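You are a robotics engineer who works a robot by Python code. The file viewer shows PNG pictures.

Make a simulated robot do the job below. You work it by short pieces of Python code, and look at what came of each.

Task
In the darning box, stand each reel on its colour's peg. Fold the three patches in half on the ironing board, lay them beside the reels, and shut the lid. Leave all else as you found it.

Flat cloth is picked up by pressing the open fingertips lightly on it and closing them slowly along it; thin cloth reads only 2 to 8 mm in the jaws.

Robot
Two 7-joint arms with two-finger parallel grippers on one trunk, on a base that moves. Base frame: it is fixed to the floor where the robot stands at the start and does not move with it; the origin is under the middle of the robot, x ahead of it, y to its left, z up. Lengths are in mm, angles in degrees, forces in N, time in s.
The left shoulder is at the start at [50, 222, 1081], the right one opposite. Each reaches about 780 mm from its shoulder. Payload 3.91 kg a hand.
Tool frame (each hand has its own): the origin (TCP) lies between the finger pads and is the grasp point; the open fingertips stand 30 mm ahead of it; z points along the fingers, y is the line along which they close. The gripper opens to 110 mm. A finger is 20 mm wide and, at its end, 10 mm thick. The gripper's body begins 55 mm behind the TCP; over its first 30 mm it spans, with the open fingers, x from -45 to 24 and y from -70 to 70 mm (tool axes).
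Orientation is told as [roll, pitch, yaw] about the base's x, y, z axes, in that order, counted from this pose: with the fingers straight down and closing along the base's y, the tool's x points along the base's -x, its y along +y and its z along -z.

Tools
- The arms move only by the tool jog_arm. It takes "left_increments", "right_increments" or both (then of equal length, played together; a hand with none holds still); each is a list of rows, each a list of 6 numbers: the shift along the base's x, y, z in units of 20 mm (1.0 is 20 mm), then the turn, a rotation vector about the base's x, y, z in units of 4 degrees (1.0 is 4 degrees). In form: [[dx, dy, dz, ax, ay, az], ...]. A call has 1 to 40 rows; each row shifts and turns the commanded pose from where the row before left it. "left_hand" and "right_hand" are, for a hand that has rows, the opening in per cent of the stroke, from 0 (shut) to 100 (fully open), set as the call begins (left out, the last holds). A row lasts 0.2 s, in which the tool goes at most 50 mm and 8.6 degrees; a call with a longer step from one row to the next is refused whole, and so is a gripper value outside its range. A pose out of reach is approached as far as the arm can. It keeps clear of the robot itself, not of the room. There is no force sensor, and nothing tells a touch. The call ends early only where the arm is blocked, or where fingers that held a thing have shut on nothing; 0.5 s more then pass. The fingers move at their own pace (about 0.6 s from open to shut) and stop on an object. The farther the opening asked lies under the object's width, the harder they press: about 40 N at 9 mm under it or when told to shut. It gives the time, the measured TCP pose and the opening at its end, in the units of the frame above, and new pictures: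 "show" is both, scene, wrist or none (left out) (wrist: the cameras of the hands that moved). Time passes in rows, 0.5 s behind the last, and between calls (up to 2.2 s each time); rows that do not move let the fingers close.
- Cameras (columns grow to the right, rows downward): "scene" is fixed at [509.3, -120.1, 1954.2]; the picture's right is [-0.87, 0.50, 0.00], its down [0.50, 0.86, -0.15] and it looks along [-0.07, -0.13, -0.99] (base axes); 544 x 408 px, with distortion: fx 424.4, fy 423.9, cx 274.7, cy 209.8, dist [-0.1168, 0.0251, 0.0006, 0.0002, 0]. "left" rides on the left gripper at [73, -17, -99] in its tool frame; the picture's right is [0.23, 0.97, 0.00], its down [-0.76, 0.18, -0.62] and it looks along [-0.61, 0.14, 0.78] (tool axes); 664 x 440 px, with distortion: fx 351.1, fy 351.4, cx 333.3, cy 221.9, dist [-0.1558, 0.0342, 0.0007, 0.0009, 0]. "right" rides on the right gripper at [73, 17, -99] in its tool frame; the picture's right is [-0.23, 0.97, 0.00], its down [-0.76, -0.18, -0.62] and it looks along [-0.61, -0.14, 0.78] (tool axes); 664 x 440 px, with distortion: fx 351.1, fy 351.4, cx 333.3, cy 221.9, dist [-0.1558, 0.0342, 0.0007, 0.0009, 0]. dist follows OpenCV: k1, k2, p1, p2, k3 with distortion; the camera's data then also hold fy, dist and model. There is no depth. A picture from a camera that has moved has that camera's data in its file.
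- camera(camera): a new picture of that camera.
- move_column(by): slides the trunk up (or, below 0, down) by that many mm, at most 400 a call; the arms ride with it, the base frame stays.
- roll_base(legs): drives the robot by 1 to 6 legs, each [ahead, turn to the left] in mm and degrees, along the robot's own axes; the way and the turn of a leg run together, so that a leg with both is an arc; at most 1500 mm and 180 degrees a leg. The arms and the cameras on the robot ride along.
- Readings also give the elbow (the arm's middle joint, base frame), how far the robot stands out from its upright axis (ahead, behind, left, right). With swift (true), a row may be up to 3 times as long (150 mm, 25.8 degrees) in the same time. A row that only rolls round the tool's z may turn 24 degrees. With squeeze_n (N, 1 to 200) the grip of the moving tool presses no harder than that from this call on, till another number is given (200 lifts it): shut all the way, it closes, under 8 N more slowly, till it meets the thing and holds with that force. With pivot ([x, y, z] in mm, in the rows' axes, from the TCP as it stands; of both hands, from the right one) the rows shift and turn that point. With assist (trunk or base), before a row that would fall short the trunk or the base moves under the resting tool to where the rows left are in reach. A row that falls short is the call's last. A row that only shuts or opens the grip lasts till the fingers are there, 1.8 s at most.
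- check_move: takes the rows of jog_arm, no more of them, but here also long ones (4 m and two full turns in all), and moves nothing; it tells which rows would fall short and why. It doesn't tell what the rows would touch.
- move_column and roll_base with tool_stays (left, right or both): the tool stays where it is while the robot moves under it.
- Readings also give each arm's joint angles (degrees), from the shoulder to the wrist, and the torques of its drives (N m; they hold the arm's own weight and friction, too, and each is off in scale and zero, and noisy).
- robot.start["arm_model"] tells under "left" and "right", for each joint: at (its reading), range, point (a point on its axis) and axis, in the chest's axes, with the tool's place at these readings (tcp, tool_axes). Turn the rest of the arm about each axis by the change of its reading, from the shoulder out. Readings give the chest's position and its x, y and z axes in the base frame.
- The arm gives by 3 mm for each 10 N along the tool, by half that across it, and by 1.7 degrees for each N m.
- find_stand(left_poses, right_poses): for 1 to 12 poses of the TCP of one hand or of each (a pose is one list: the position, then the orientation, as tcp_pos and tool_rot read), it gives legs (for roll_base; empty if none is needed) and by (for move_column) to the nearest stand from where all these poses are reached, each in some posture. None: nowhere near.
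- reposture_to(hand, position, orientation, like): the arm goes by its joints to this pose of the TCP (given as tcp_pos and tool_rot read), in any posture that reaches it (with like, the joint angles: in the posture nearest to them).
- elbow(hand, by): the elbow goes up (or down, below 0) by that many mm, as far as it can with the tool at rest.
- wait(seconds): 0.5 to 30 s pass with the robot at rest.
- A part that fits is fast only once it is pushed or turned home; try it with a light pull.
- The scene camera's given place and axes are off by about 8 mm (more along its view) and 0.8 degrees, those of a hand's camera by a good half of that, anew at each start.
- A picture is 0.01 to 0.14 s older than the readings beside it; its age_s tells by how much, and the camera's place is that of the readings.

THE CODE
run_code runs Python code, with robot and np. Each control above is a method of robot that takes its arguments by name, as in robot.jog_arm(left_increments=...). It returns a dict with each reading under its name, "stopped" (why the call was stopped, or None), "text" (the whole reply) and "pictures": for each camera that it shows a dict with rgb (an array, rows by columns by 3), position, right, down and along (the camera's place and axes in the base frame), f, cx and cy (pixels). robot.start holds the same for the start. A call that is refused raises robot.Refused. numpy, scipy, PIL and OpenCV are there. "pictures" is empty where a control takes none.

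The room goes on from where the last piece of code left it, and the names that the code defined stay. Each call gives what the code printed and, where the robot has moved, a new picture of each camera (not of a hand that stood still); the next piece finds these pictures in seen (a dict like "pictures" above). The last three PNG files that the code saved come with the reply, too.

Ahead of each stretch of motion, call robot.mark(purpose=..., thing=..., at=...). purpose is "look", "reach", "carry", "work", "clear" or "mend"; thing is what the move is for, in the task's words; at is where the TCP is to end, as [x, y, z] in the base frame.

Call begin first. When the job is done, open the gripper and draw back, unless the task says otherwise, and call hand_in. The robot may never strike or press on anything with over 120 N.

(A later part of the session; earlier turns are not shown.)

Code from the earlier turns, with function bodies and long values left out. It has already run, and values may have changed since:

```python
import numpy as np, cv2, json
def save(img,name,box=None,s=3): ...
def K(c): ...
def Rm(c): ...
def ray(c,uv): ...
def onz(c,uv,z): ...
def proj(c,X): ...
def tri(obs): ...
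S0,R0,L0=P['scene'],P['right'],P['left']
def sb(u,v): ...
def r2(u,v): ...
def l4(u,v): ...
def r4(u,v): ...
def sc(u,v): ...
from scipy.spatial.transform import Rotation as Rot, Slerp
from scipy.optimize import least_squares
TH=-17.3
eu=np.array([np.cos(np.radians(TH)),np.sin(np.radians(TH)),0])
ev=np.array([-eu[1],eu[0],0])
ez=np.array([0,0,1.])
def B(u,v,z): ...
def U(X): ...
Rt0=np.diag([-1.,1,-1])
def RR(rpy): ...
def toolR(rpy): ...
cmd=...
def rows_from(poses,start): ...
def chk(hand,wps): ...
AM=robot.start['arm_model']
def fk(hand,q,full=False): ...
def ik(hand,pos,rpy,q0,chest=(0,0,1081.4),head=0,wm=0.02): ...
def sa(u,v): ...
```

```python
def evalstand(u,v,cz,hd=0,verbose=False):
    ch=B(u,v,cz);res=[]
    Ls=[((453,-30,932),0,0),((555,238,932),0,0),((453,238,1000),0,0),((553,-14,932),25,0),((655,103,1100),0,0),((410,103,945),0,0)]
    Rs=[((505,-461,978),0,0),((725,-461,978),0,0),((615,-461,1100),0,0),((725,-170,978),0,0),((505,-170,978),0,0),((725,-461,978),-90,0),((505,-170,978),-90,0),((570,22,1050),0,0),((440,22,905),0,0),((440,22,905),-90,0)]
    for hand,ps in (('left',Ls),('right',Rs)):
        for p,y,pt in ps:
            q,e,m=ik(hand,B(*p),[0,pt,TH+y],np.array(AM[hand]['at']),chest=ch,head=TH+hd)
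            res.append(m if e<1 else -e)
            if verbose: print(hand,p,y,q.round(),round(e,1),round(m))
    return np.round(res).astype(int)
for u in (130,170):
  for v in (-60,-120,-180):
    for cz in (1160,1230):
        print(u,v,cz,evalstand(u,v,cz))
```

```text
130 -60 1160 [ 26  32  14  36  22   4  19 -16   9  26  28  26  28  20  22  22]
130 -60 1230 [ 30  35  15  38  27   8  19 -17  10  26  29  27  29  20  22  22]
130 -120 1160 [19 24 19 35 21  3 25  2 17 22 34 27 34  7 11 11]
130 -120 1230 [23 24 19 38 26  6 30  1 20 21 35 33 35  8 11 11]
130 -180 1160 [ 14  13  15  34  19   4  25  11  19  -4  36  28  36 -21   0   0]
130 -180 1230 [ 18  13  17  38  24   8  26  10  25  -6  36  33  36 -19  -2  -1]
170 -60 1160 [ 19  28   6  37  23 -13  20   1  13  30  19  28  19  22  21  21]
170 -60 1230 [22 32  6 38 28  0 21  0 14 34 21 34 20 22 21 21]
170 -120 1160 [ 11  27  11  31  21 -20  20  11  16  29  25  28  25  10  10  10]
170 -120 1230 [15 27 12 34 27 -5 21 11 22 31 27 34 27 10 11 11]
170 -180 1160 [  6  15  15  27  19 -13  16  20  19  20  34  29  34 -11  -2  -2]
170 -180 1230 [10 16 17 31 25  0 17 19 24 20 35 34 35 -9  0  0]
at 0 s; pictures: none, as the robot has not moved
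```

```python
LOG=[]; last={}
def plan(start,wps,acc=700.):
    # wps: (pos, Rotation or rpy, speed mm/s, blend mm)
    Ps=[np.array(start[0],float)]+[np.array(w[0],float) for w in wps]
    Rs=[start[1]]+[w[1] if isinstance(w[1],Rot) else RR(w[1]) for w in wps]
    n=len(wps);Ls=[max(np.linalg.norm(Ps[i+1]-Ps[i]),5.5*np.degrees((Rs[i+1]*Rs[i].inv()).magnitude()),1e-3) for i in range(n)]
    r0=Rs[0];X=[np.r_[Ps[i],5.5*np.degrees((Rs[i]*r0.inv()).as_rotvec())] for i in range(n+1)]
    bl=[0]+[min(wps[i][3] if len(wps[i])>3 else 0,Ls[i]*(0.5 if i>0 else .9),Ls[i+1]*(0.5 if i<n-2 else .9)) for i in range(n-1)]+[0]
    D=[];V=[]
    for i in range(n):
        a=X[i]+(X[i+1]-X[i])*bl[i]/Ls[i];b=X[i+1]-(X[i+1]-X[i])*bl[i+1]/Ls[i]
        for t in np.linspace(0,1,60,endpoint=False): D.append(a+(b-a)*t);V.append(wps[i][2])
        if bl[i+1]>0:
            c=X[i+1]+(X[i+2]-X[i+1])*bl[i+1]/Ls[i+1]
            for t in np.linspace(0,1,40,endpoint=False): D.append((1-t)**2*b+2*t*(1-t)*X[i+1]+t*t*c);V.append(wps[i][2]*(1-t)+wps[i+1][2]*t)
    D.append(X[-1]);V.append(0);D=np.array(D);V=np.array(V,float);V[0]=0
    dd=np.diff(D,axis=0);ds=np.maximum(np.linalg.norm(dd[:,:3],axis=1),np.linalg.norm(dd[:,3:],axis=1))+1e-9
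    for i in range(1,len(V)): V[i]=min(V[i],np.sqrt(V[i-1]**2+2*acc*ds[i-1]))
    for i in range(len(V)-2,-1,-1): V[i]=min(V[i],np.sqrt(V[i+1]**2+2*acc*ds[i]))
    T=np.r_[0,np.cumsum(ds/np.maximum((V[1:]+V[:-1])/2,1e-3))];m=max(1,int(np.ceil(T[-1]/0.2)))
    out=[]
    for t in np.linspace(0,T[-1],m+1)[1:]:
        x=np.array([np.interp(t,T,D[:,j]) for j in range(6)]);out.append((x[:3],Rot.from_rotvec(np.radians(x[3:]/5.5))*r0))
    return out
def report(r,hand):
    p=np.array(r[hand+'_tcp_pos'])
    print(hand,'t',r['t'],'uvz',U(p),'rot',r[hand+'_tool_rot'],'open',r[hand+'_opening'],'err',p-cmd[hand][0],'q',np.round(r[hand+'_joint angles']),'chest',r['chest position'][2],'STOP' if r['stopped'] else '',r['stopped'] or '')
def keep(r):
    global last
    last=r
    for k,c in r['pictures'].items():
        LOG.append(dict(cam=k,c=c,pos=np.array(r[k+'_tcp_pos']) if k!='scene' else None,rot=r[k+'_tool_rot'] if k!='scene' else None,op=r[k+'_opening'] if k!='scene' else None,t=r['t']))
def sync(r,hands=('left','right')):
    for h in hands: cmd[h]=[np.array(r[h+'_tcp_pos'],float),RR(r[h+'_tool_rot'])]
def play(hand,poses,op=None,show='wrist',**kw):
    rows=rows_from(poses,cmd[hand]);a={hand+'_increments':rows}
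    if op is not None: a[hand+'_hand']=float(op/1.1)
    r=robot.jog_arm(show=show,**a,**kw)
    cmd[hand]=[np.array(poses[-1][0]),poses[-1][1]];keep(r);report(r,hand)
    if r['stopped']: sync(r,[hand])
    return r
def move(hand,wps,op=None,show='wrist',pre=0,**kw):
    return play(hand,[tuple(cmd[hand])]*pre+plan(cmd[hand],wps),op,show,**kw)
def grip(hand,op,n=1,show='wrist',**kw): return play(hand,[tuple(cmd[hand])]*n,op,show,**kw)
def mark(p,t,at): robot.mark(purpose=p,thing=t,at=[float(round(x,1)) for x in at])
keep(robot.start)
mark('reach','reels in the darning box',B(505,130,1071))
r=robot.move_column(by=130,tool_stays='both');print(r['text']);sync(r)
r=move('left',[((345,240,1071),[0,0,0],200)],op=44)
```

```text
t: 2.6
left_tcp_pos: [465.7, 182.9, 1070.6]
left_tool_rot: [-0.1, 0.0, 0.1]
left_opening: 109.9
left_joint angles: [113.0, 39.4, -112.3, 96.3, -73.1, 81.2, -127.7]
left_joint torques: [11.18, -3.23, 7.07, -2.27, -0.04, 0.23, -0.16]
left_elbow: [275.0, 397.0, 1299.0]
right_tcp_pos: [300.6, -161.4, 1051.4]
right_tool_rot: [0.0, 0.1, 0.0]
right_opening: 109.9
right_joint angles: [107.3, 51.5, -101.1, 135.3, -80.6, 84.3, -97.7]
right_joint torques: [10.48, -0.08, 4.17, -1.16, 0.08, 0.06, 0.02]
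right_elbow: [243.0, -443.0, 1267.0]
trunk travel left (down, up): [-453.0, 29.0]
robot x, y, heading: [0.0, 2.3, 0.3]
stands out: [510.0, 290.0, 470.0, 510.0]
chest position: [-0.0, 0.0, 1211.3]
chest axes: [[1.0, 0.0, 0.0], [0.0, 1.0, 0.0], [0.0, 0.0, 1.0]]
left t 3.9 uvz [ 257.3  331.7 1071.5] rot [-0.1, -0.2, 0.1] open 44.1 err [-0.7  0.2  0.5] q [ 121.   63. -114.  127.  -77.   85. -120.] chest 1211.9
at 4 s; pictures: scene, left
```

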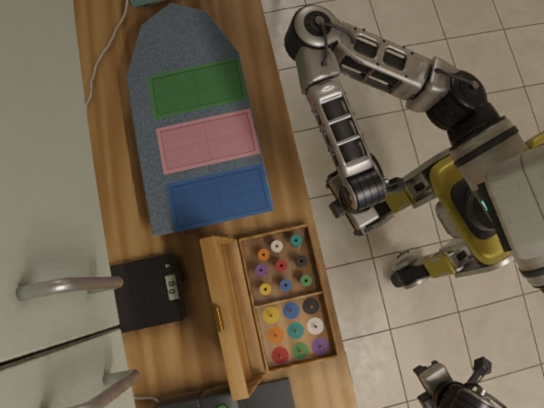

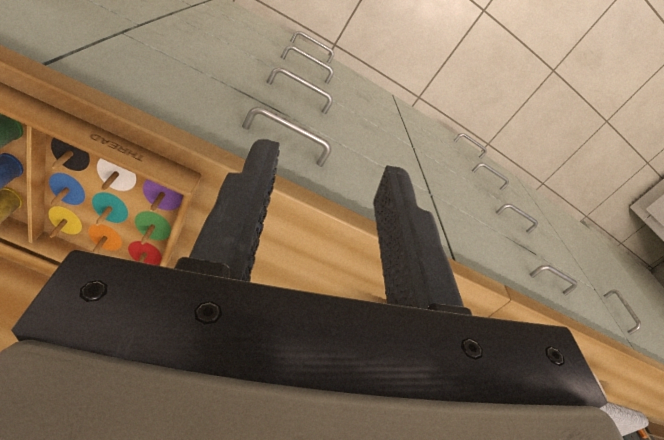

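```python
L1=seen['left']
for a,b in (((318,23),(250,111)),((396,68),(327,146)),((388,90),(322,164))):
    X,e=tri([(L0,a),(L1,b)]);print(U(X),e)
for z in (0,200,400,600): print(z,onz(seen['scene'],(390,276),z))
print(last['robot x, y, heading'],last['stands out'])
save(seen['scene']['rgb'],'a.png',(330,130,544,330),5)
```

```text
[384.  287.1 751.8] [2.2950031639116655, 2.29500316391167]
[382.4 394.5 740.6] [0.2644481576905231, 0.2644481576904969]
[409.4 401.9 741.5] [0.49215310127360634, 0.49215310127363976]
0 [ 58.2 159.2   0. ]
200 [104.4 130.6 200. ]
400 [150.5 102.  400. ]
600 [196.7  73.4 600. ]
[0.0, 2.3, 0.3] [390.0, 290.0, 550.0, 510.0]
at 4 s; pictures: a.png
```

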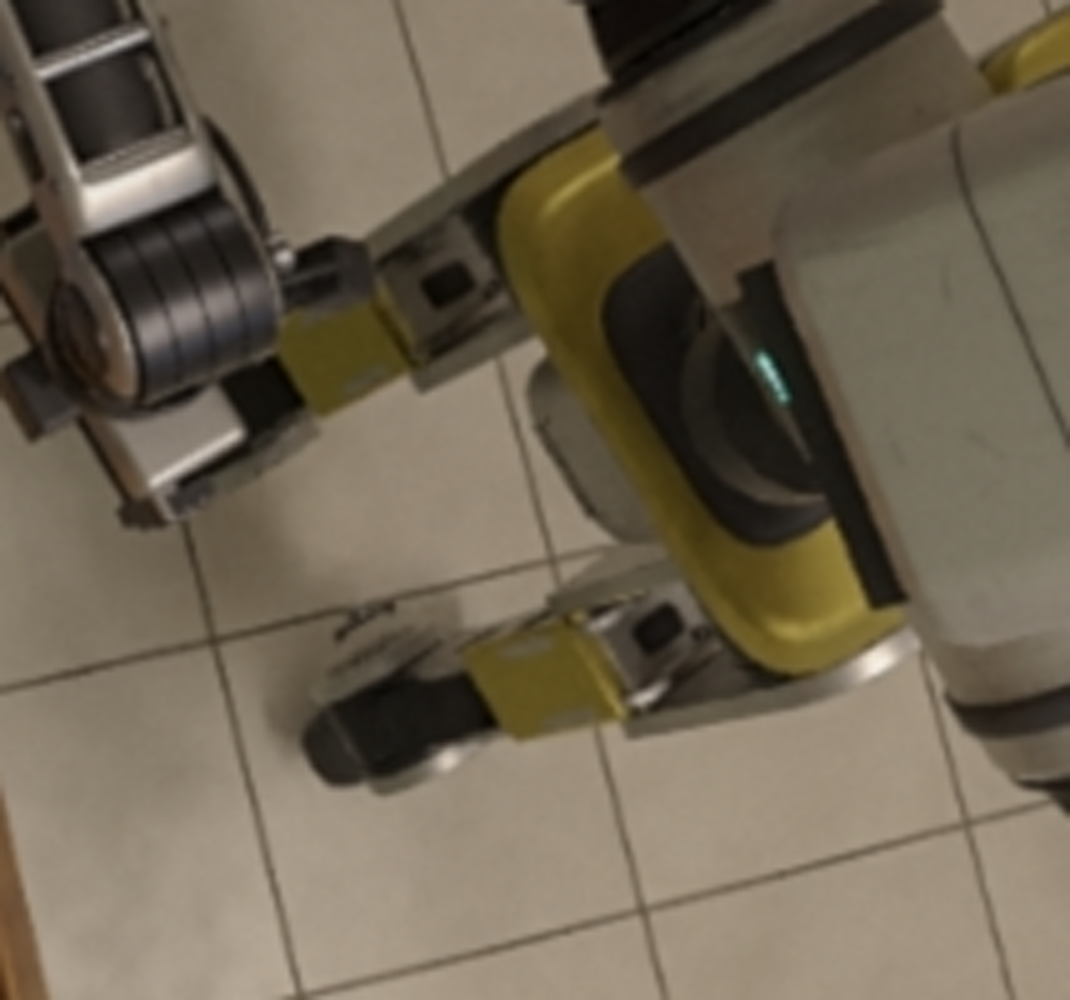

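```python
r=robot.roll_base(legs=[[0,-67.6],[86,0],[108,50]]);print(r['text']);keep(r);sync(r)
x,y,h=r['robot x, y, heading'];print(U([x,y,0]),h-TH)
report(r,'left');report(r,'right')
```

```text
t: 15.3
left_tcp_pos: [451.8, -236.4, 1071.3]
left_tool_rot: [-0.1, 0.0, -51.3]
left_opening: 44.1
left_joint angles: [120.8, 63.0, -114.3, 126.5, -77.0, 84.9, -120.0]
left_joint torques: [6.93, -4.03, 6.56, -1.93, -0.18, 0.1, -0.17]
left_elbow: [538.0, 38.0, 1282.0]
right_tcp_pos: [110.8, -453.1, 1052.1]
right_tool_rot: [-0.1, 0.0, -51.3]
right_opening: 109.9
right_joint angles: [107.3, 51.5, -101.1, 135.2, -80.7, 84.3, -97.9]
right_joint torques: [9.59, -0.78, 4.04, -1.47, 0.07, -0.03, 0.01]
right_elbow: [-146.0, -583.0, 1268.0]
trunk travel left (down, up): [-454.0, 29.0]
robot x, y, heading: [48.3, -114.5, -51.6]
stands out: [390.0, 290.0, 550.0, 510.0]
chest position: [49.0, -116.9, 1211.8]
chest axes: [[0.6237, -0.7817, 0.0], [0.7817, 0.6237, -0.0001], [0.0001, 0.0, 1.0]]
stopped in leg 3: the robot was blocked; the commanded pose is now the measured one
[ 80.2 -95.    0. ] -34.3
left t 15.3 uvz [ 501.7  -91.4 1071.3] rot [-0.1, 0.0, -51.3] open 44.1 err [0. 0. 0.] q [ 121.   63. -114.  126.  -77.   85. -120.] chest 1211.8 STOP stopped in leg 3: the robot was blocked; the commanded pose is now the measured one
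right t 15.3 uvz [ 240.5 -399.7 1052.1] rot [-0.1, 0.0, -51.3] open 109.9 err [0. 0. 0.] q [ 107.   52. -101.  135.  -81.   84.  -98.] chest 1211.8 STOP stopped in leg 3: the robot was blocked; the commanded pose is now the measured one
at 15 s; pictures: scene, right, left
```

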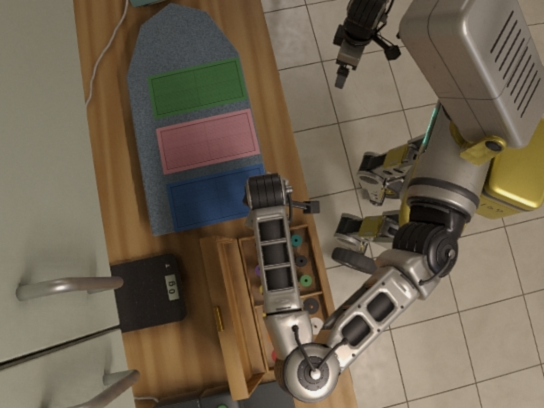

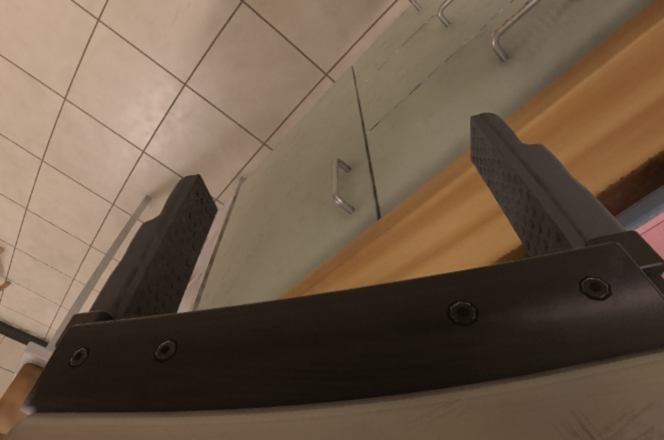

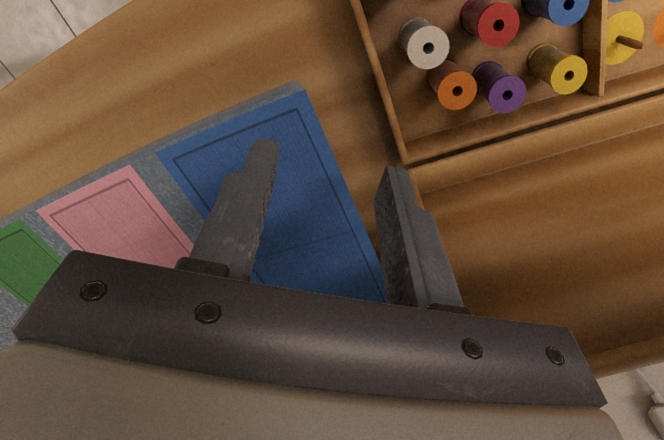

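```python
S2=seen['scene']
save(S2['rgb'],'a.png',(280,100,544,408),4)
save(seen['right']['rgb'],'b.png',None,2)
d=np.abs(S2['rgb'].astype(int)-S0['rgb'].astype(int)).sum(2);save(np.clip(d*3,0,255).astype(np.uint8),'c.png',None,2)
for p in ((333,254),(336,226),(378,266),(358,175)):
    print(p,[U(onz(S2,p,z)).round().tolist() for z in (0,100,300,500)])
```

```text
(333, 254) [[241.0, 12.0, 0.0], [256.0, 13.0, 100.0], [284.0, 15.0, 300.0], [313.0, 18.0, 500.0]]
(336, 226) [[197.0, -111.0, 0.0], [213.0, -104.0, 100.0], [247.0, -89.0, 300.0], [280.0, -73.0, 500.0]]
(378, 266) [[51.0, 112.0, 0.0], [75.0, 108.0, 100.0], [124.0, 101.0, 300.0], [172.0, 93.0, 500.0]]
(358, 175) [[36.0, -324.0, 0.0], [61.0, -306.0, 100.0], [110.0, -269.0, 300.0], [160.0, -232.0, 500.0]]
at 15 s; pictures: a.png, b.png, c.png
```

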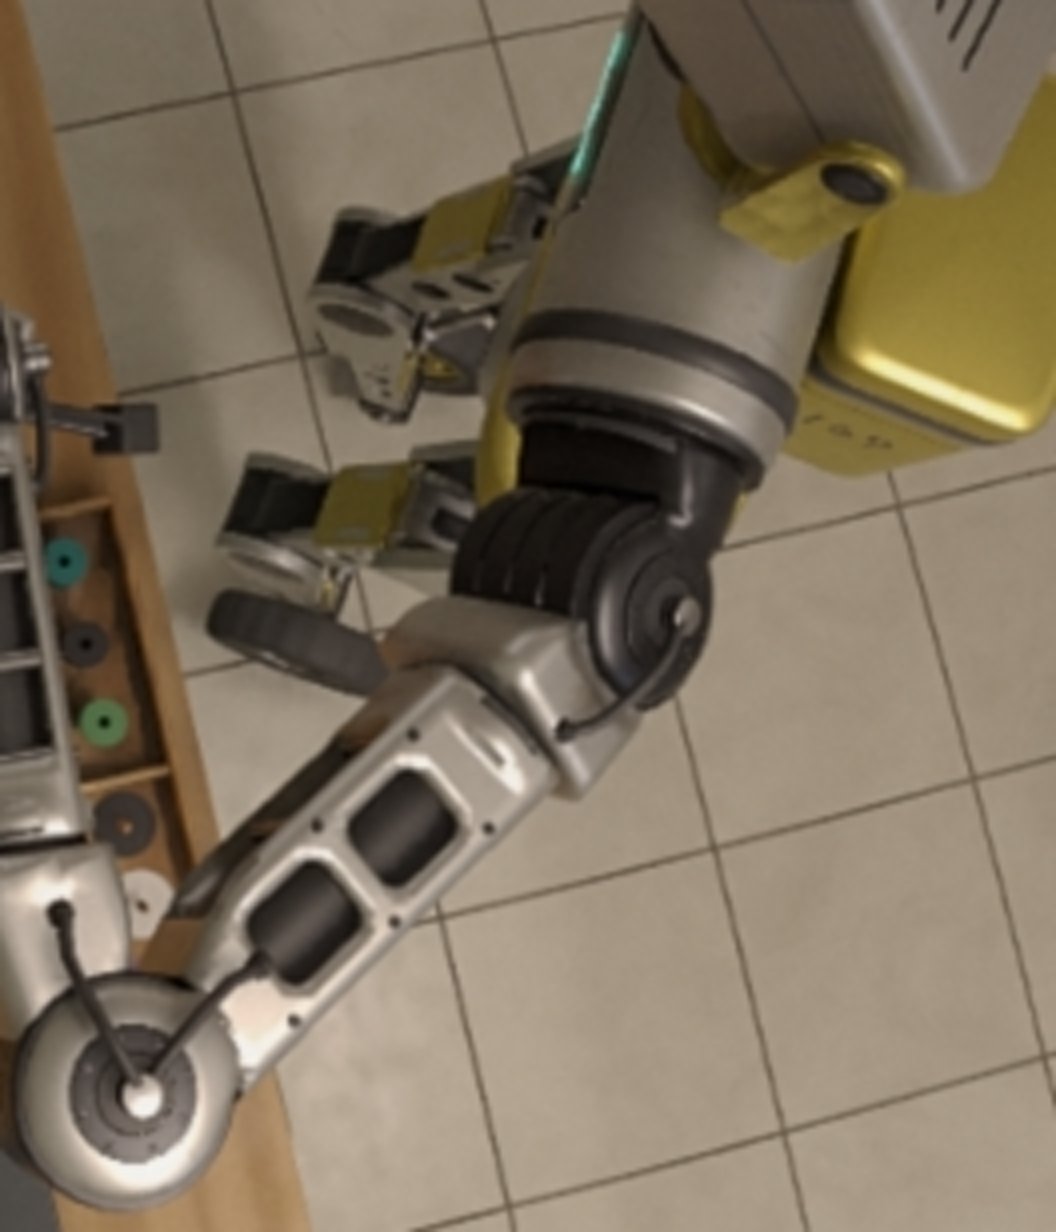

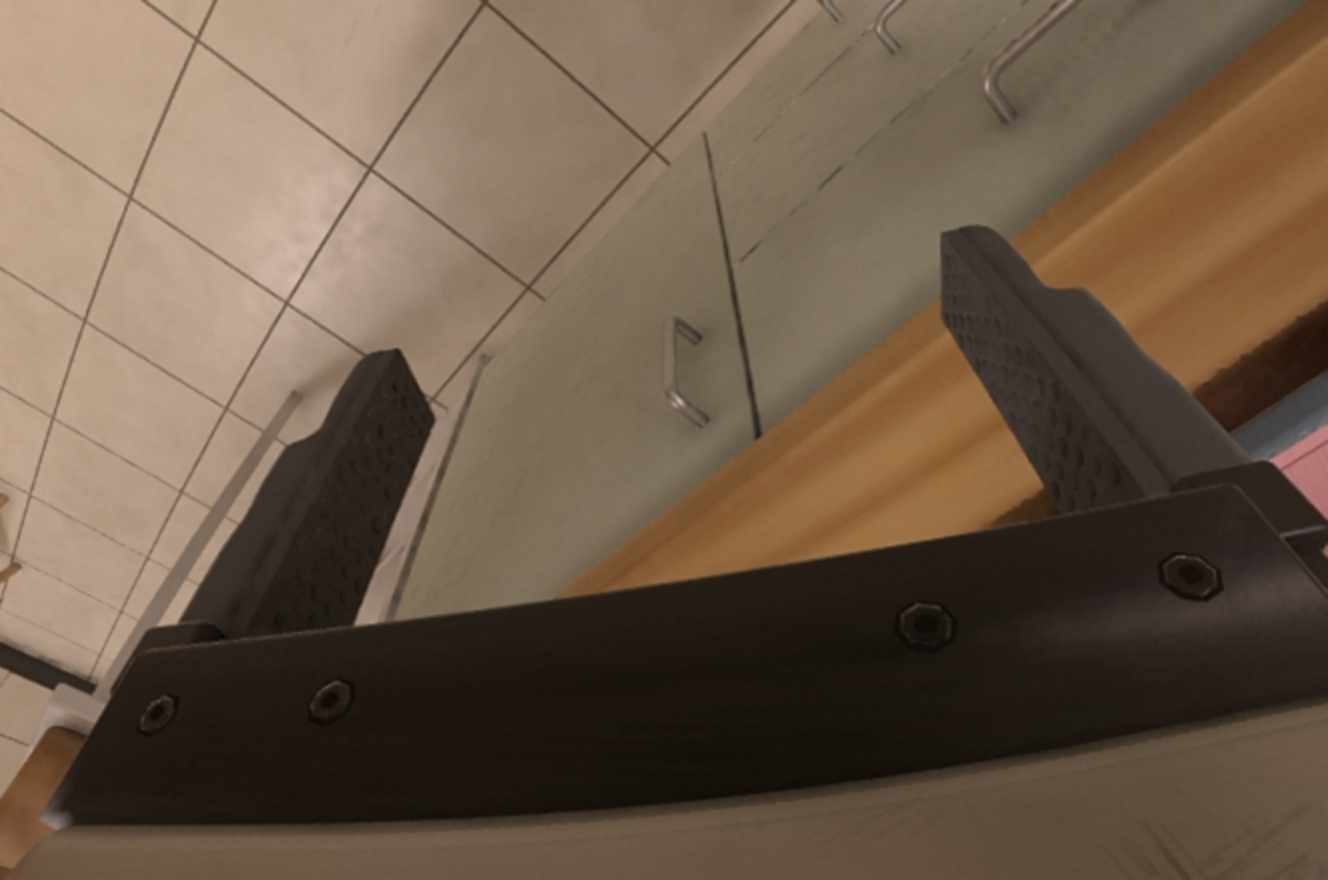

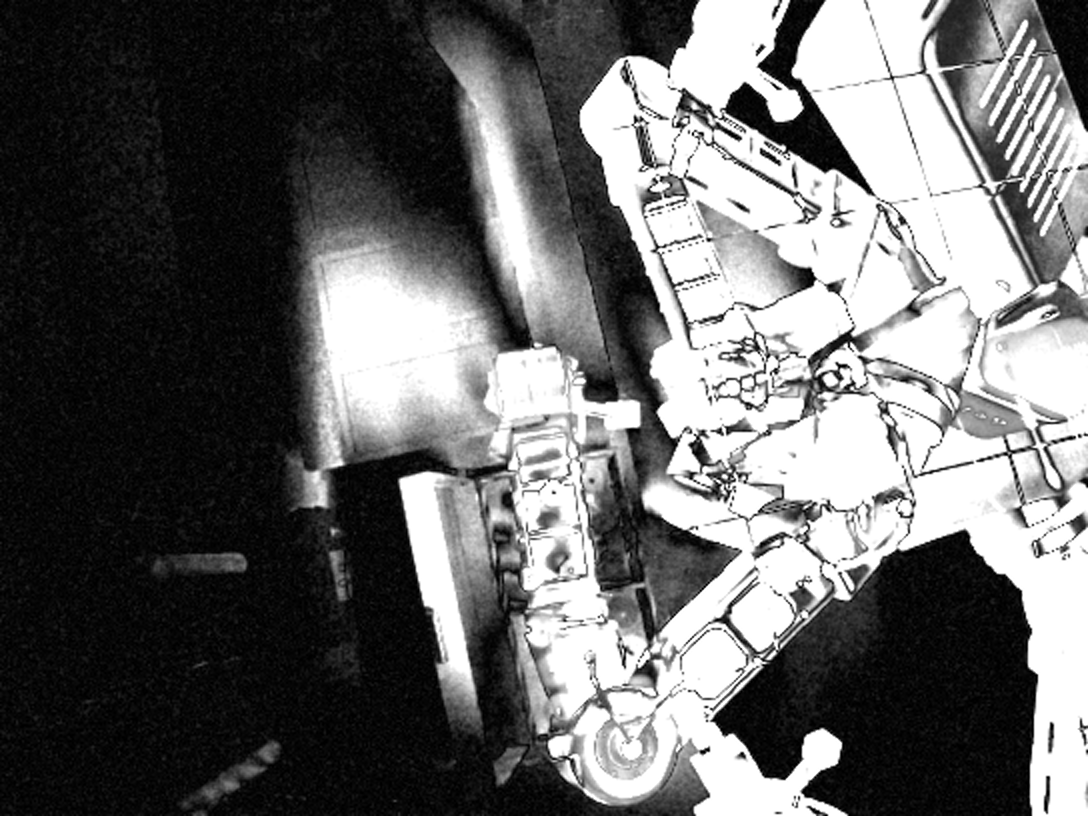

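```python
def boost(im,g=0.6): return (255*(im/255.)**g).astype(np.uint8)
save(boost(S0['rgb']),'a.png',(110,350,330,408),6)
save(boost(L0['rgb']),'b.png',(150,150,664,440),2.6)
save(boost(L1['rgb']),'c.png',None,2)
for p in ((245,196),(320,231),(208,270),(285,285)): print(U(onz(L0,p,880)))
for p in ((289,378),(200,398),(160,403),(222,406)): print([U(onz(S0,p,z)).round().tolist() for z in (880,950,1050)])
```

```text
[542.9 299.  880. ]
[544.5 386.8 880. ]
[668.8 299.2 880. ]
[643.6 392.  880. ]
[[545.0, 296.0, 880.0], [543.0, 279.0, 950.0], [541.0, 255.0, 1050.0]]
[[769.0, 297.0, 880.0], [753.0, 280.0, 950.0], [730.0, 256.0, 1050.0]]
[[870.0, 289.0, 880.0], [847.0, 272.0, 950.0], [815.0, 249.0, 1050.0]]
[[720.0, 327.0, 880.0], [707.0, 308.0, 950.0], [689.0, 281.0, 1050.0]]
at 15 s; pictures: a.png, b.png, c.png
```

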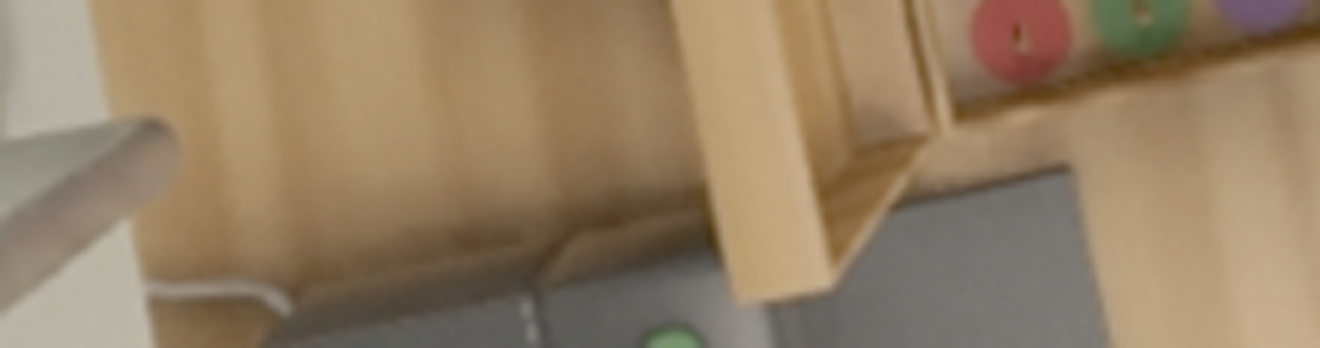

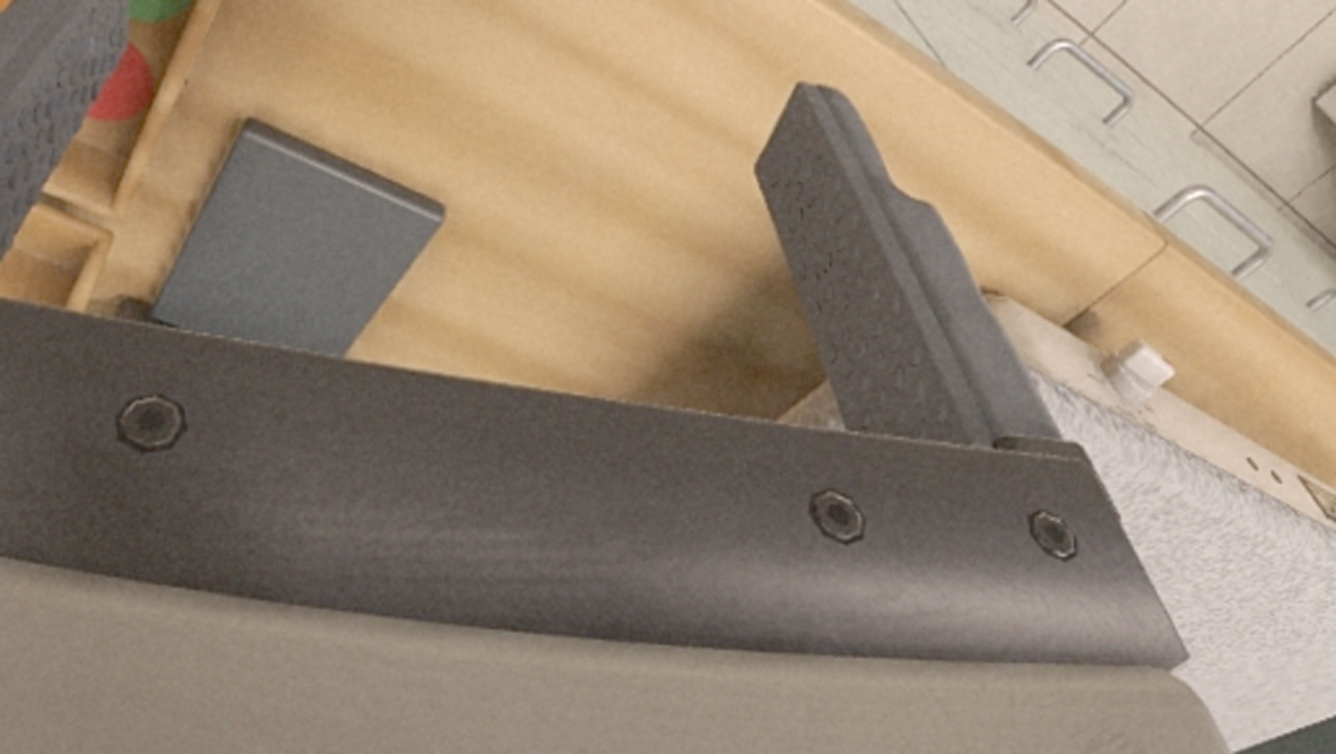

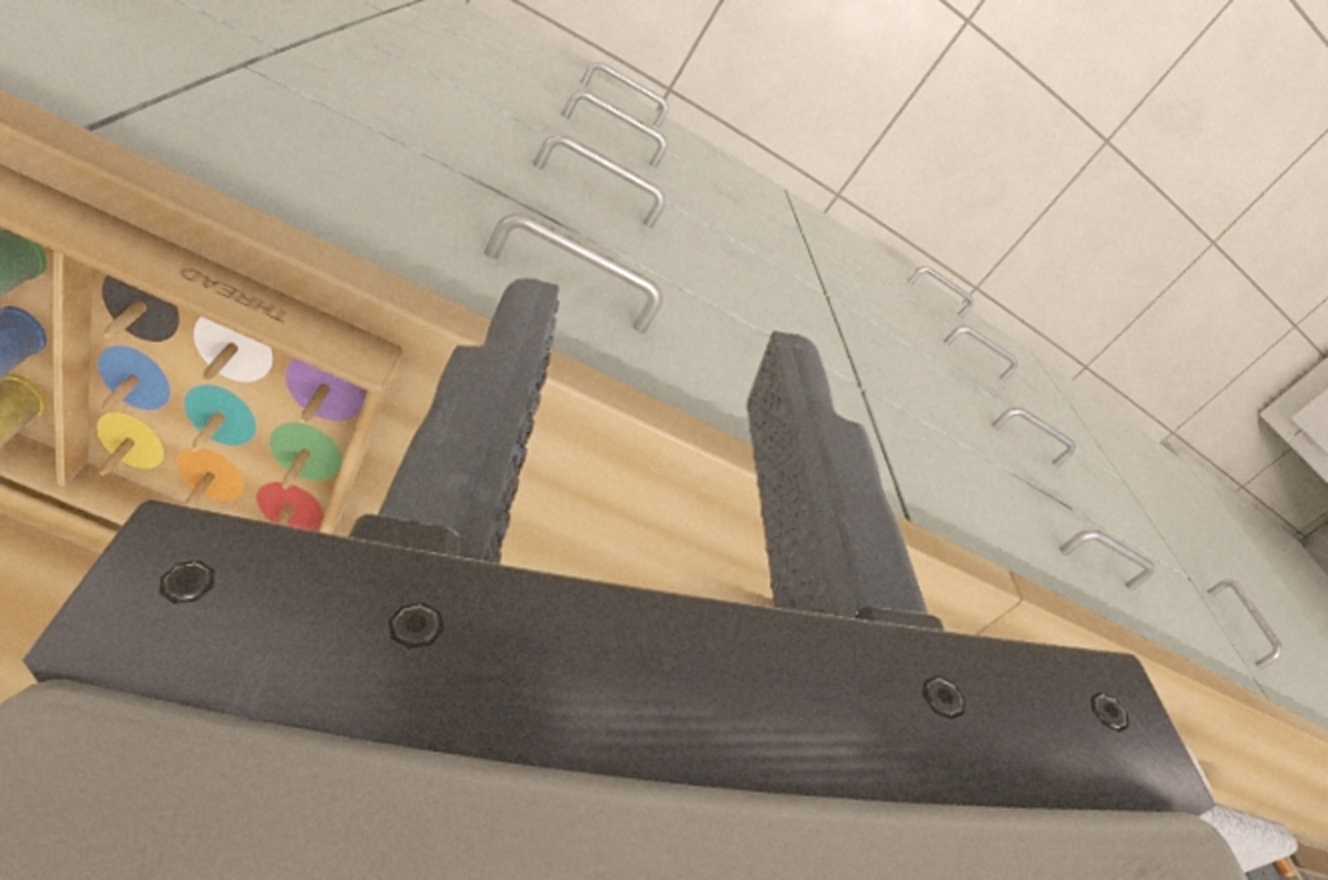

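```python
def after(legs,st=None):
    x,y,h=st or last['robot x, y, heading'];h=np.radians(h)
    for a,t in legs:
        t=np.radians(t)
        if abs(t)<1e-6: x+=a*np.cos(h);y+=a*np.sin(h)
        else: x+=a/t*(np.sin(h+t)-np.sin(h));y+=-a/t*(np.cos(h+t)-np.cos(h))
        h+=t
    return U([x,y,0])[:2],round(np.degrees(h)-TH,1)
def fs(L=None,R=None):
    a={}
    if L: a['left_poses']=[list(map(float,B(*p[:3])))+[0,0,TH+p[3]] for p in L]
    if R: a['right_poses']=[list(map(float,B(*p[:3])))+[0,0,TH+p[3]] for p in R]
    r=robot.find_stand(**a);print(L,R,'->',r.get('legs'),r.get('by'),after(r['legs']) if r.get('legs') is not None else None)
for u in (650,700,725,760,800,850): fs(R=[(u,-330,978,-90)])
fs(R=[(725,-461,978,-90),(725,-170,978,-90)])
fs(L=[(555,238,932,0),(453,-30,932,0),(553,-14,932,25)])
fs(L=[(555,238,932,0),(453,-30,932,0),(553,-14,932,25)],R=[(725,-461,978,-90),(725,-170,978,-90)])
fs(L=[(555,238,932,0),(453,-30,932,0),(553,-14,932,25)],R=[(725,-461,978,0),(725,-170,978,0)])
```

```text
None [(650, -330, 978, -90)] -> [[0.0, -90.0], [75.0, 0.0], [0.0, 150.0]] 0.0 (array([  37.9, -156.9]), np.float64(25.7))
None [(700, -330, 978, -90)] -> [[0.0, -90.0], [75.0, 0.0], [0.0, 180.0]] 0.0 (array([  37.9, -156.9]), np.float64(55.7))
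None [(725, -330, 978, -90)] -> [[0.0, -63.4], [167.7, 0.0], [0.0, 153.4]] 0.0 (array([  57.7, -261.1]), np.float64(55.7))
None [(760, -330, 978, -90)] -> [[0.0, -63.4], [167.7, 0.0], [0.0, 153.4]] 0.0 (array([  57.7, -261.1]), np.float64(55.7))
None [(800, -330, 978, -90)] -> [[0.0, -63.4], [167.7, 0.0], [0.0, 153.4]] 0.0 (array([  57.7, -261.1]), np.float64(55.7))
None [(850, -330, 978, -90)] -> None None None
None [(725, -461, 978, -90), (725, -170, 978, -90)] -> [[0.0, -63.4], [167.7, 0.0], [0.0, 153.4]] 0.0 (array([  57.7, -261.1]), np.float64(55.7))
[(555, 238, 932, 0), (453, -30, 932, 0), (553, -14, 932, 25)] None -> [] 0.0 (array([ 80.2, -95. ]), np.float64(-34.3))
[(555, 238, 932, 0), (453, -30, 932, 0), (553, -14, 932, 25)] [(725, -461, 978, -90), (725, -170, 978, -90)] -> None None None
[(555, 238, 932, 0), (453, -30, 932, 0), (553, -14, 932, 25)] [(725, -461, 978, 0), (725, -170, 978, 0)] -> None None None
at 15 s; pictures: scene
```

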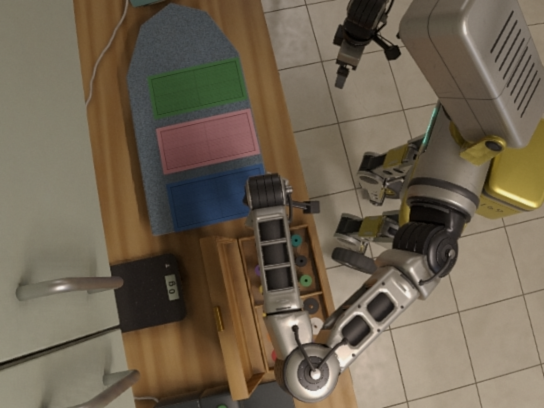

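```python
def ikn(hand,p,yaw,pitch=0,q0=None,st=None):
    ch=last['chest position'];hd=last['robot x, y, heading'][2]
    if st: ch=B(*st[:3]);hd=TH+st[3]
    return ik(hand,B(*p),[0,pitch,TH+yaw],np.array(q0 if q0 is not None else last[hand+'_joint angles']),chest=ch,head=hd)
for p in [(453,-30),(503,-27),(540,-14),(553,21),(453,70),(553,68),(453,136),(453,238),(504,238),(555,136),(555,238)]:
    for y in (0,-30):
        q,e,m=ikn('left',(*p,935),y);print(p,y,q.round(),round(e,1),round(m))
print(chk('left',[(B(503,-27,1000),[0,0,TH]),(B(503,-27,935),[0,0,TH]),(B(503,-27,990),[0,0,TH]),(B(453,187,990),[0,0,TH]),(B(453,238,935),[0,0,TH]),(B(555,238,935),[0,0,TH]),(B(540,-14,935),[0,0,TH+25]),(B(453,-30,935),[0,0,TH])]))
for hd in (0,15,30):
    print(hd,[ (lambda r:round(r[2]) if r[1]<1 else -round(r[1]))(ikn('right',p,y,st=(80,-95,1211,hd))) for p,y in [((505,-461,978),0),((725,-461,978),0),((725,-170,978),0),((505,-170,978),0),((725,-461,978),-90),((505,-170,978),-90),((570,22,1050),0),((440,22,905),0),((440,22,905),-90)]])
```

```text
(453, -30) 0 [  65.   78.  -86.  140. -109.   81.  -82.] 0.0 4
(453, -30) -30 [  66.   78.  -87.  140. -109.   81. -112.] 0.0 4
(503, -27) 0 [  67.   78.  -85.  130. -105.   80.  -93.] 0.0 14
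(503, -27) -30 [  68.   78.  -87.  130. -105.   79. -122.] 0.0 14
(540, -14) 0 [  67.   80.  -83.  123. -103.   79. -101.] 0.0 21
(540, -14) -30 [  69.   80.  -85.  123. -102.   79. -131.] 0.0 21
(553, 21) 0 [  57.   85.  -74.  122. -101.   77. -108.] 0.0 22
(553, 21) -30 [  59.   86.  -76.  122. -101.   77. -138.] 0.0 22
(453, 70) 0 [  14.  109.  -49.  143. -107.   55.  -97.] 0.1 1
(453, 70) -30 [   2.  113.  -40.  143. -107.   50. -125.] 0.1 1
(553, 68) 0 [  -6.  104.  -22.  122.  -93.   59. -114.] 0.0 22
(553, 68) -30 [  -8.  105.  -21.  122.  -92.   58. -144.] 0.0 22
(453, 136) 0 [  31.  119.  -73.  140. -103.   47. -115.] 0.0 4
(453, 136) -30 [  12.  123.  -62.  140. -103.   36. -141.] 0.0 4
(453, 238) 0 [  35.  130.  -89.  130.  -88.   36. -147.] 0.0 14
(453, 238) -30 [  26.  130.  -85.  131.  -90.   30. -172.] 5.7 0
(504, 238) 0 [  47.  123.  -88.  121.  -86.   49. -149.] 0.0 23
(504, 238) -30 [  40.  123.  -84.  123.  -90.   45. -172.] 11.0 0
(555, 136) 0 [  24.  109.  -56.  120.  -89.   55. -129.] 0.0 24
(555, 136) -30 [  25.  108.  -57.  120.  -90.   56. -159.] 0.0 13
(555, 238) 0 [  52.  116.  -85.  111.  -85.   57. -152.] 0.0 20
(555, 238) -30 [  46.  116.  -81.  114.  -90.   54. -172.] 17.0 0
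every row is in reach
0 [23, -33, -20, 36, -19, 36, 7, 16, 16]
15 [22, -9, 28, 28, 31, 28, 31, 34, 34]
30 [16, 0, 32, 15, 31, 15, 31, 34, 34]
at 15 s; pictures: scene
```

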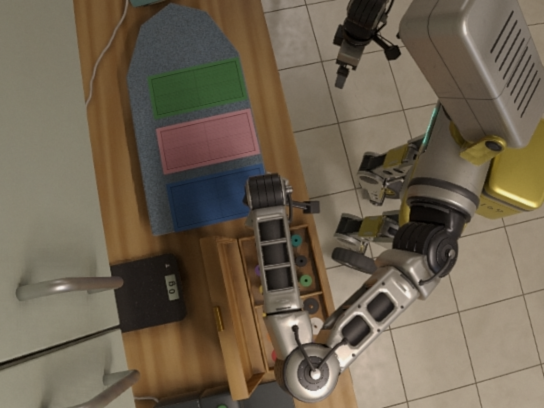

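```python
f=lambda r:round(r[2]) if r[1]<1 else -round(r[1])
for hd in (10,15,20,25):
    st=(80,-95,1211,hd)
    print(hd,'L',[f(ikn('left',p,y,st=st)) for p,y in [((453,-30,935),0),((503,-27,935),0),((540,-14,935),25),((553,21,935),0),((553,21,1000),0),((453,238,935),0),((555,238,935),0),((555,136,1000),0),((655,103,1100),0),((410,103,945),0)]])
    print(hd,'R',[f(ikn('right',p,y,st=st)) for p,y in [((505,-461,978),0),((725,-461,978),0),((725,-170,978),0),((505,-170,978),0),((725,-461,978),-90),((505,-170,978),-90),((570,22,1050),0),((440,22,905),0),((440,22,905),-90),((655,103,1100),0),((410,103,945),0)]])
```

```text
10 L [38, 35, 33, 37, 34, 31, 19, 33, 13, 24]
10 R [23, -15, 21, 33, 23, 33, 24, 28, 28, -39, 12]
15 L [31, 28, 26, 29, 30, 29, 16, 30, -2, 29]
15 R [22, -9, 28, 28, 31, 28, 31, 34, 34, -25, 18]
20 L [25, 21, 18, 22, 22, 27, 12, 27, -17, 34]
20 R [21, -4, 32, 24, 31, 24, 31, 38, 38, -11, 24]
25 L [19, 14, 11, 13, 14, 24, 7, 22, -31, 38]
25 R [19, -2, 32, 19, 31, 19, 31, 38, 38, 18, 30]
at 15 s; pictures: none, as the robot has not moved
```

```python
mark('reach','reels in the darning box',B(352,226,1071))
r=robot.roll_base(legs=[[0,49.3]]);print(r['text']);keep(r);sync(r)
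x,y,h=r['robot x, y, heading'];print(U([x,y,0]),h-TH)
report(r,'left');report(r,'right')
```

```text
t: 18.0
left_tcp_pos: [404.4, 106.5, 1071.5]
left_tool_rot: [-0.1, -0.1, -2.5]
left_opening: 44.1
left_joint angles: [120.7, 63.0, -114.2, 126.5, -77.0, 84.9, -119.9]
left_joint torques: [6.56, -4.98, 5.9, -2.37, -0.12, 0.23, -0.11]
left_elbow: [255.0, 353.0, 1282.0]
right_tcp_pos: [342.7, -292.4, 1051.9]
right_tool_rot: [-0.1, 0.0, -2.6]
right_opening: 109.9
right_joint angles: [107.2, 51.5, -101.1, 135.2, -80.7, 84.3, -97.8]
right_joint torques: [9.99, -0.24, 4.17, -1.16, -0.07, -0.07, -0.03]
right_elbow: [272.0, -571.0, 1268.0]
trunk travel left (down, up): [-454.0, 29.0]
robot x, y, heading: [49.9, -119.3, -2.7]
stands out: [390.0, 290.0, 540.0, 510.0]
chest position: [49.1, -117.5, 1211.9]
chest axes: [[0.999, -0.0451, -0.0001], [0.0451, 0.999, 0.0004], [0.0, -0.0004, 1.0]]
[ 83.1 -99.1   0. ] 14.600000000000001
left t 18.0 uvz [ 354.4  221.9 1071.5] rot [-0.1, -0.1, -2.5] open 44.1 err [0. 0. 0.] q [ 121.   63. -114.  126.  -77.   85. -120.] chest 1211.9  
right t 18.0 uvz [ 414.1 -177.3 1051.9] rot [-0.1, 0.0, -2.6] open 109.9 err [0. 0. 0.] q [ 107.   52. -101.  135.  -81.   84.  -98.] chest 1211.9
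at 18 s; pictures: scene, right, left
```

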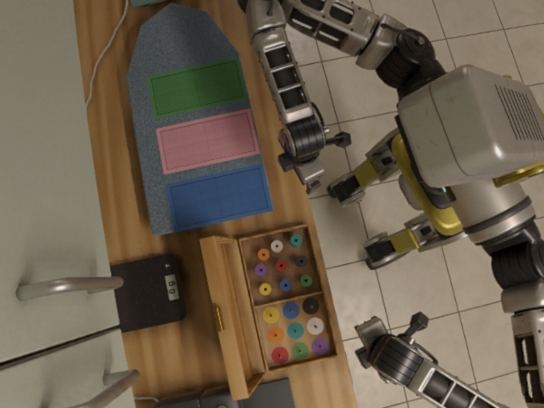

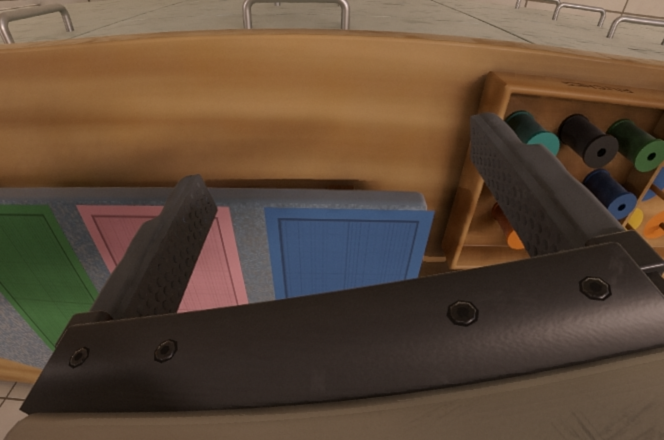

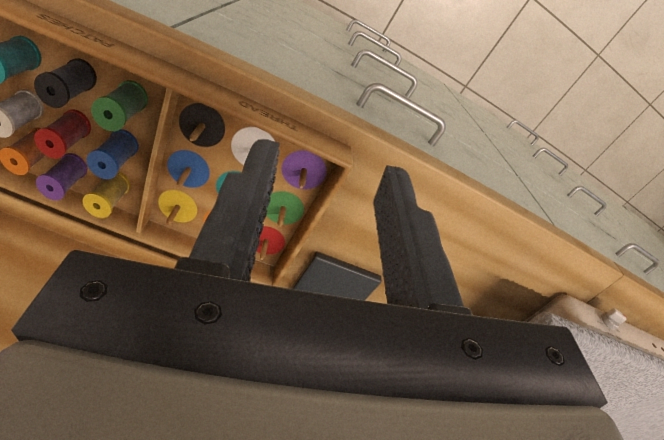

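```python
def play2(pl,pr,opl=None,opr=None,show='wrist',**kw):
    n=max(len(pl),len(pr));pl=pl+[pl[-1]]*(n-len(pl));pr=pr+[pr[-1]]*(n-len(pr))
    a=dict(left_increments=rows_from(pl,cmd['left']),right_increments=rows_from(pr,cmd['right']))
    if opl is not None:a['left_hand']=opl/1.1
    if opr is not None:a['right_hand']=opr/1.1
    r=robot.jog_arm(show=show,**a,**kw);cmd['left']=[np.array(pl[-1][0]),pl[-1][1]];cmd['right']=[np.array(pr[-1][0]),pr[-1][1]]
    keep(r);report(r,'left');report(r,'right')
    if r['stopped']:sync(r)
    return r
def O(y=0,p=0,ro=0): return Rot.from_euler('z',TH,degrees=True)*Rot.from_euler('y',p,degrees=True)*Rot.from_euler('x',ro,degrees=True)*Rot.from_euler('z',y,degrees=True)
N0=len(LOG)
mark('reach','green reel',B(440,150,1010))
r=play2(plan(cmd['left'],[(B(440,150,1010),O(0),170)]),plan(cmd['right'],[(B(530,-400,1060),O(0),200)]))
save(r['pictures']['left']['rgb'],'a.png',None,2)
```

```text
left t 20.1 uvz [ 439.7  150.  1009.5] rot [0.2, 0.2, -17.4] open 44.1 err [-0.3  0.1 -0.5] q [ 107.   39. -114.  110.  -81.   74. -128.] chest 1212.5  
right t 20.1 uvz [ 530.3 -400.  1059.6] rot [0.3, 0.2, -17.2] open 109.9 err [ 0.3 -0.1 -0.4] q [ 105.   86.  -99.  112.  -86.   96. -139.] chest 1212.5
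at 20 s; pictures: scene, right, left, a.png
```

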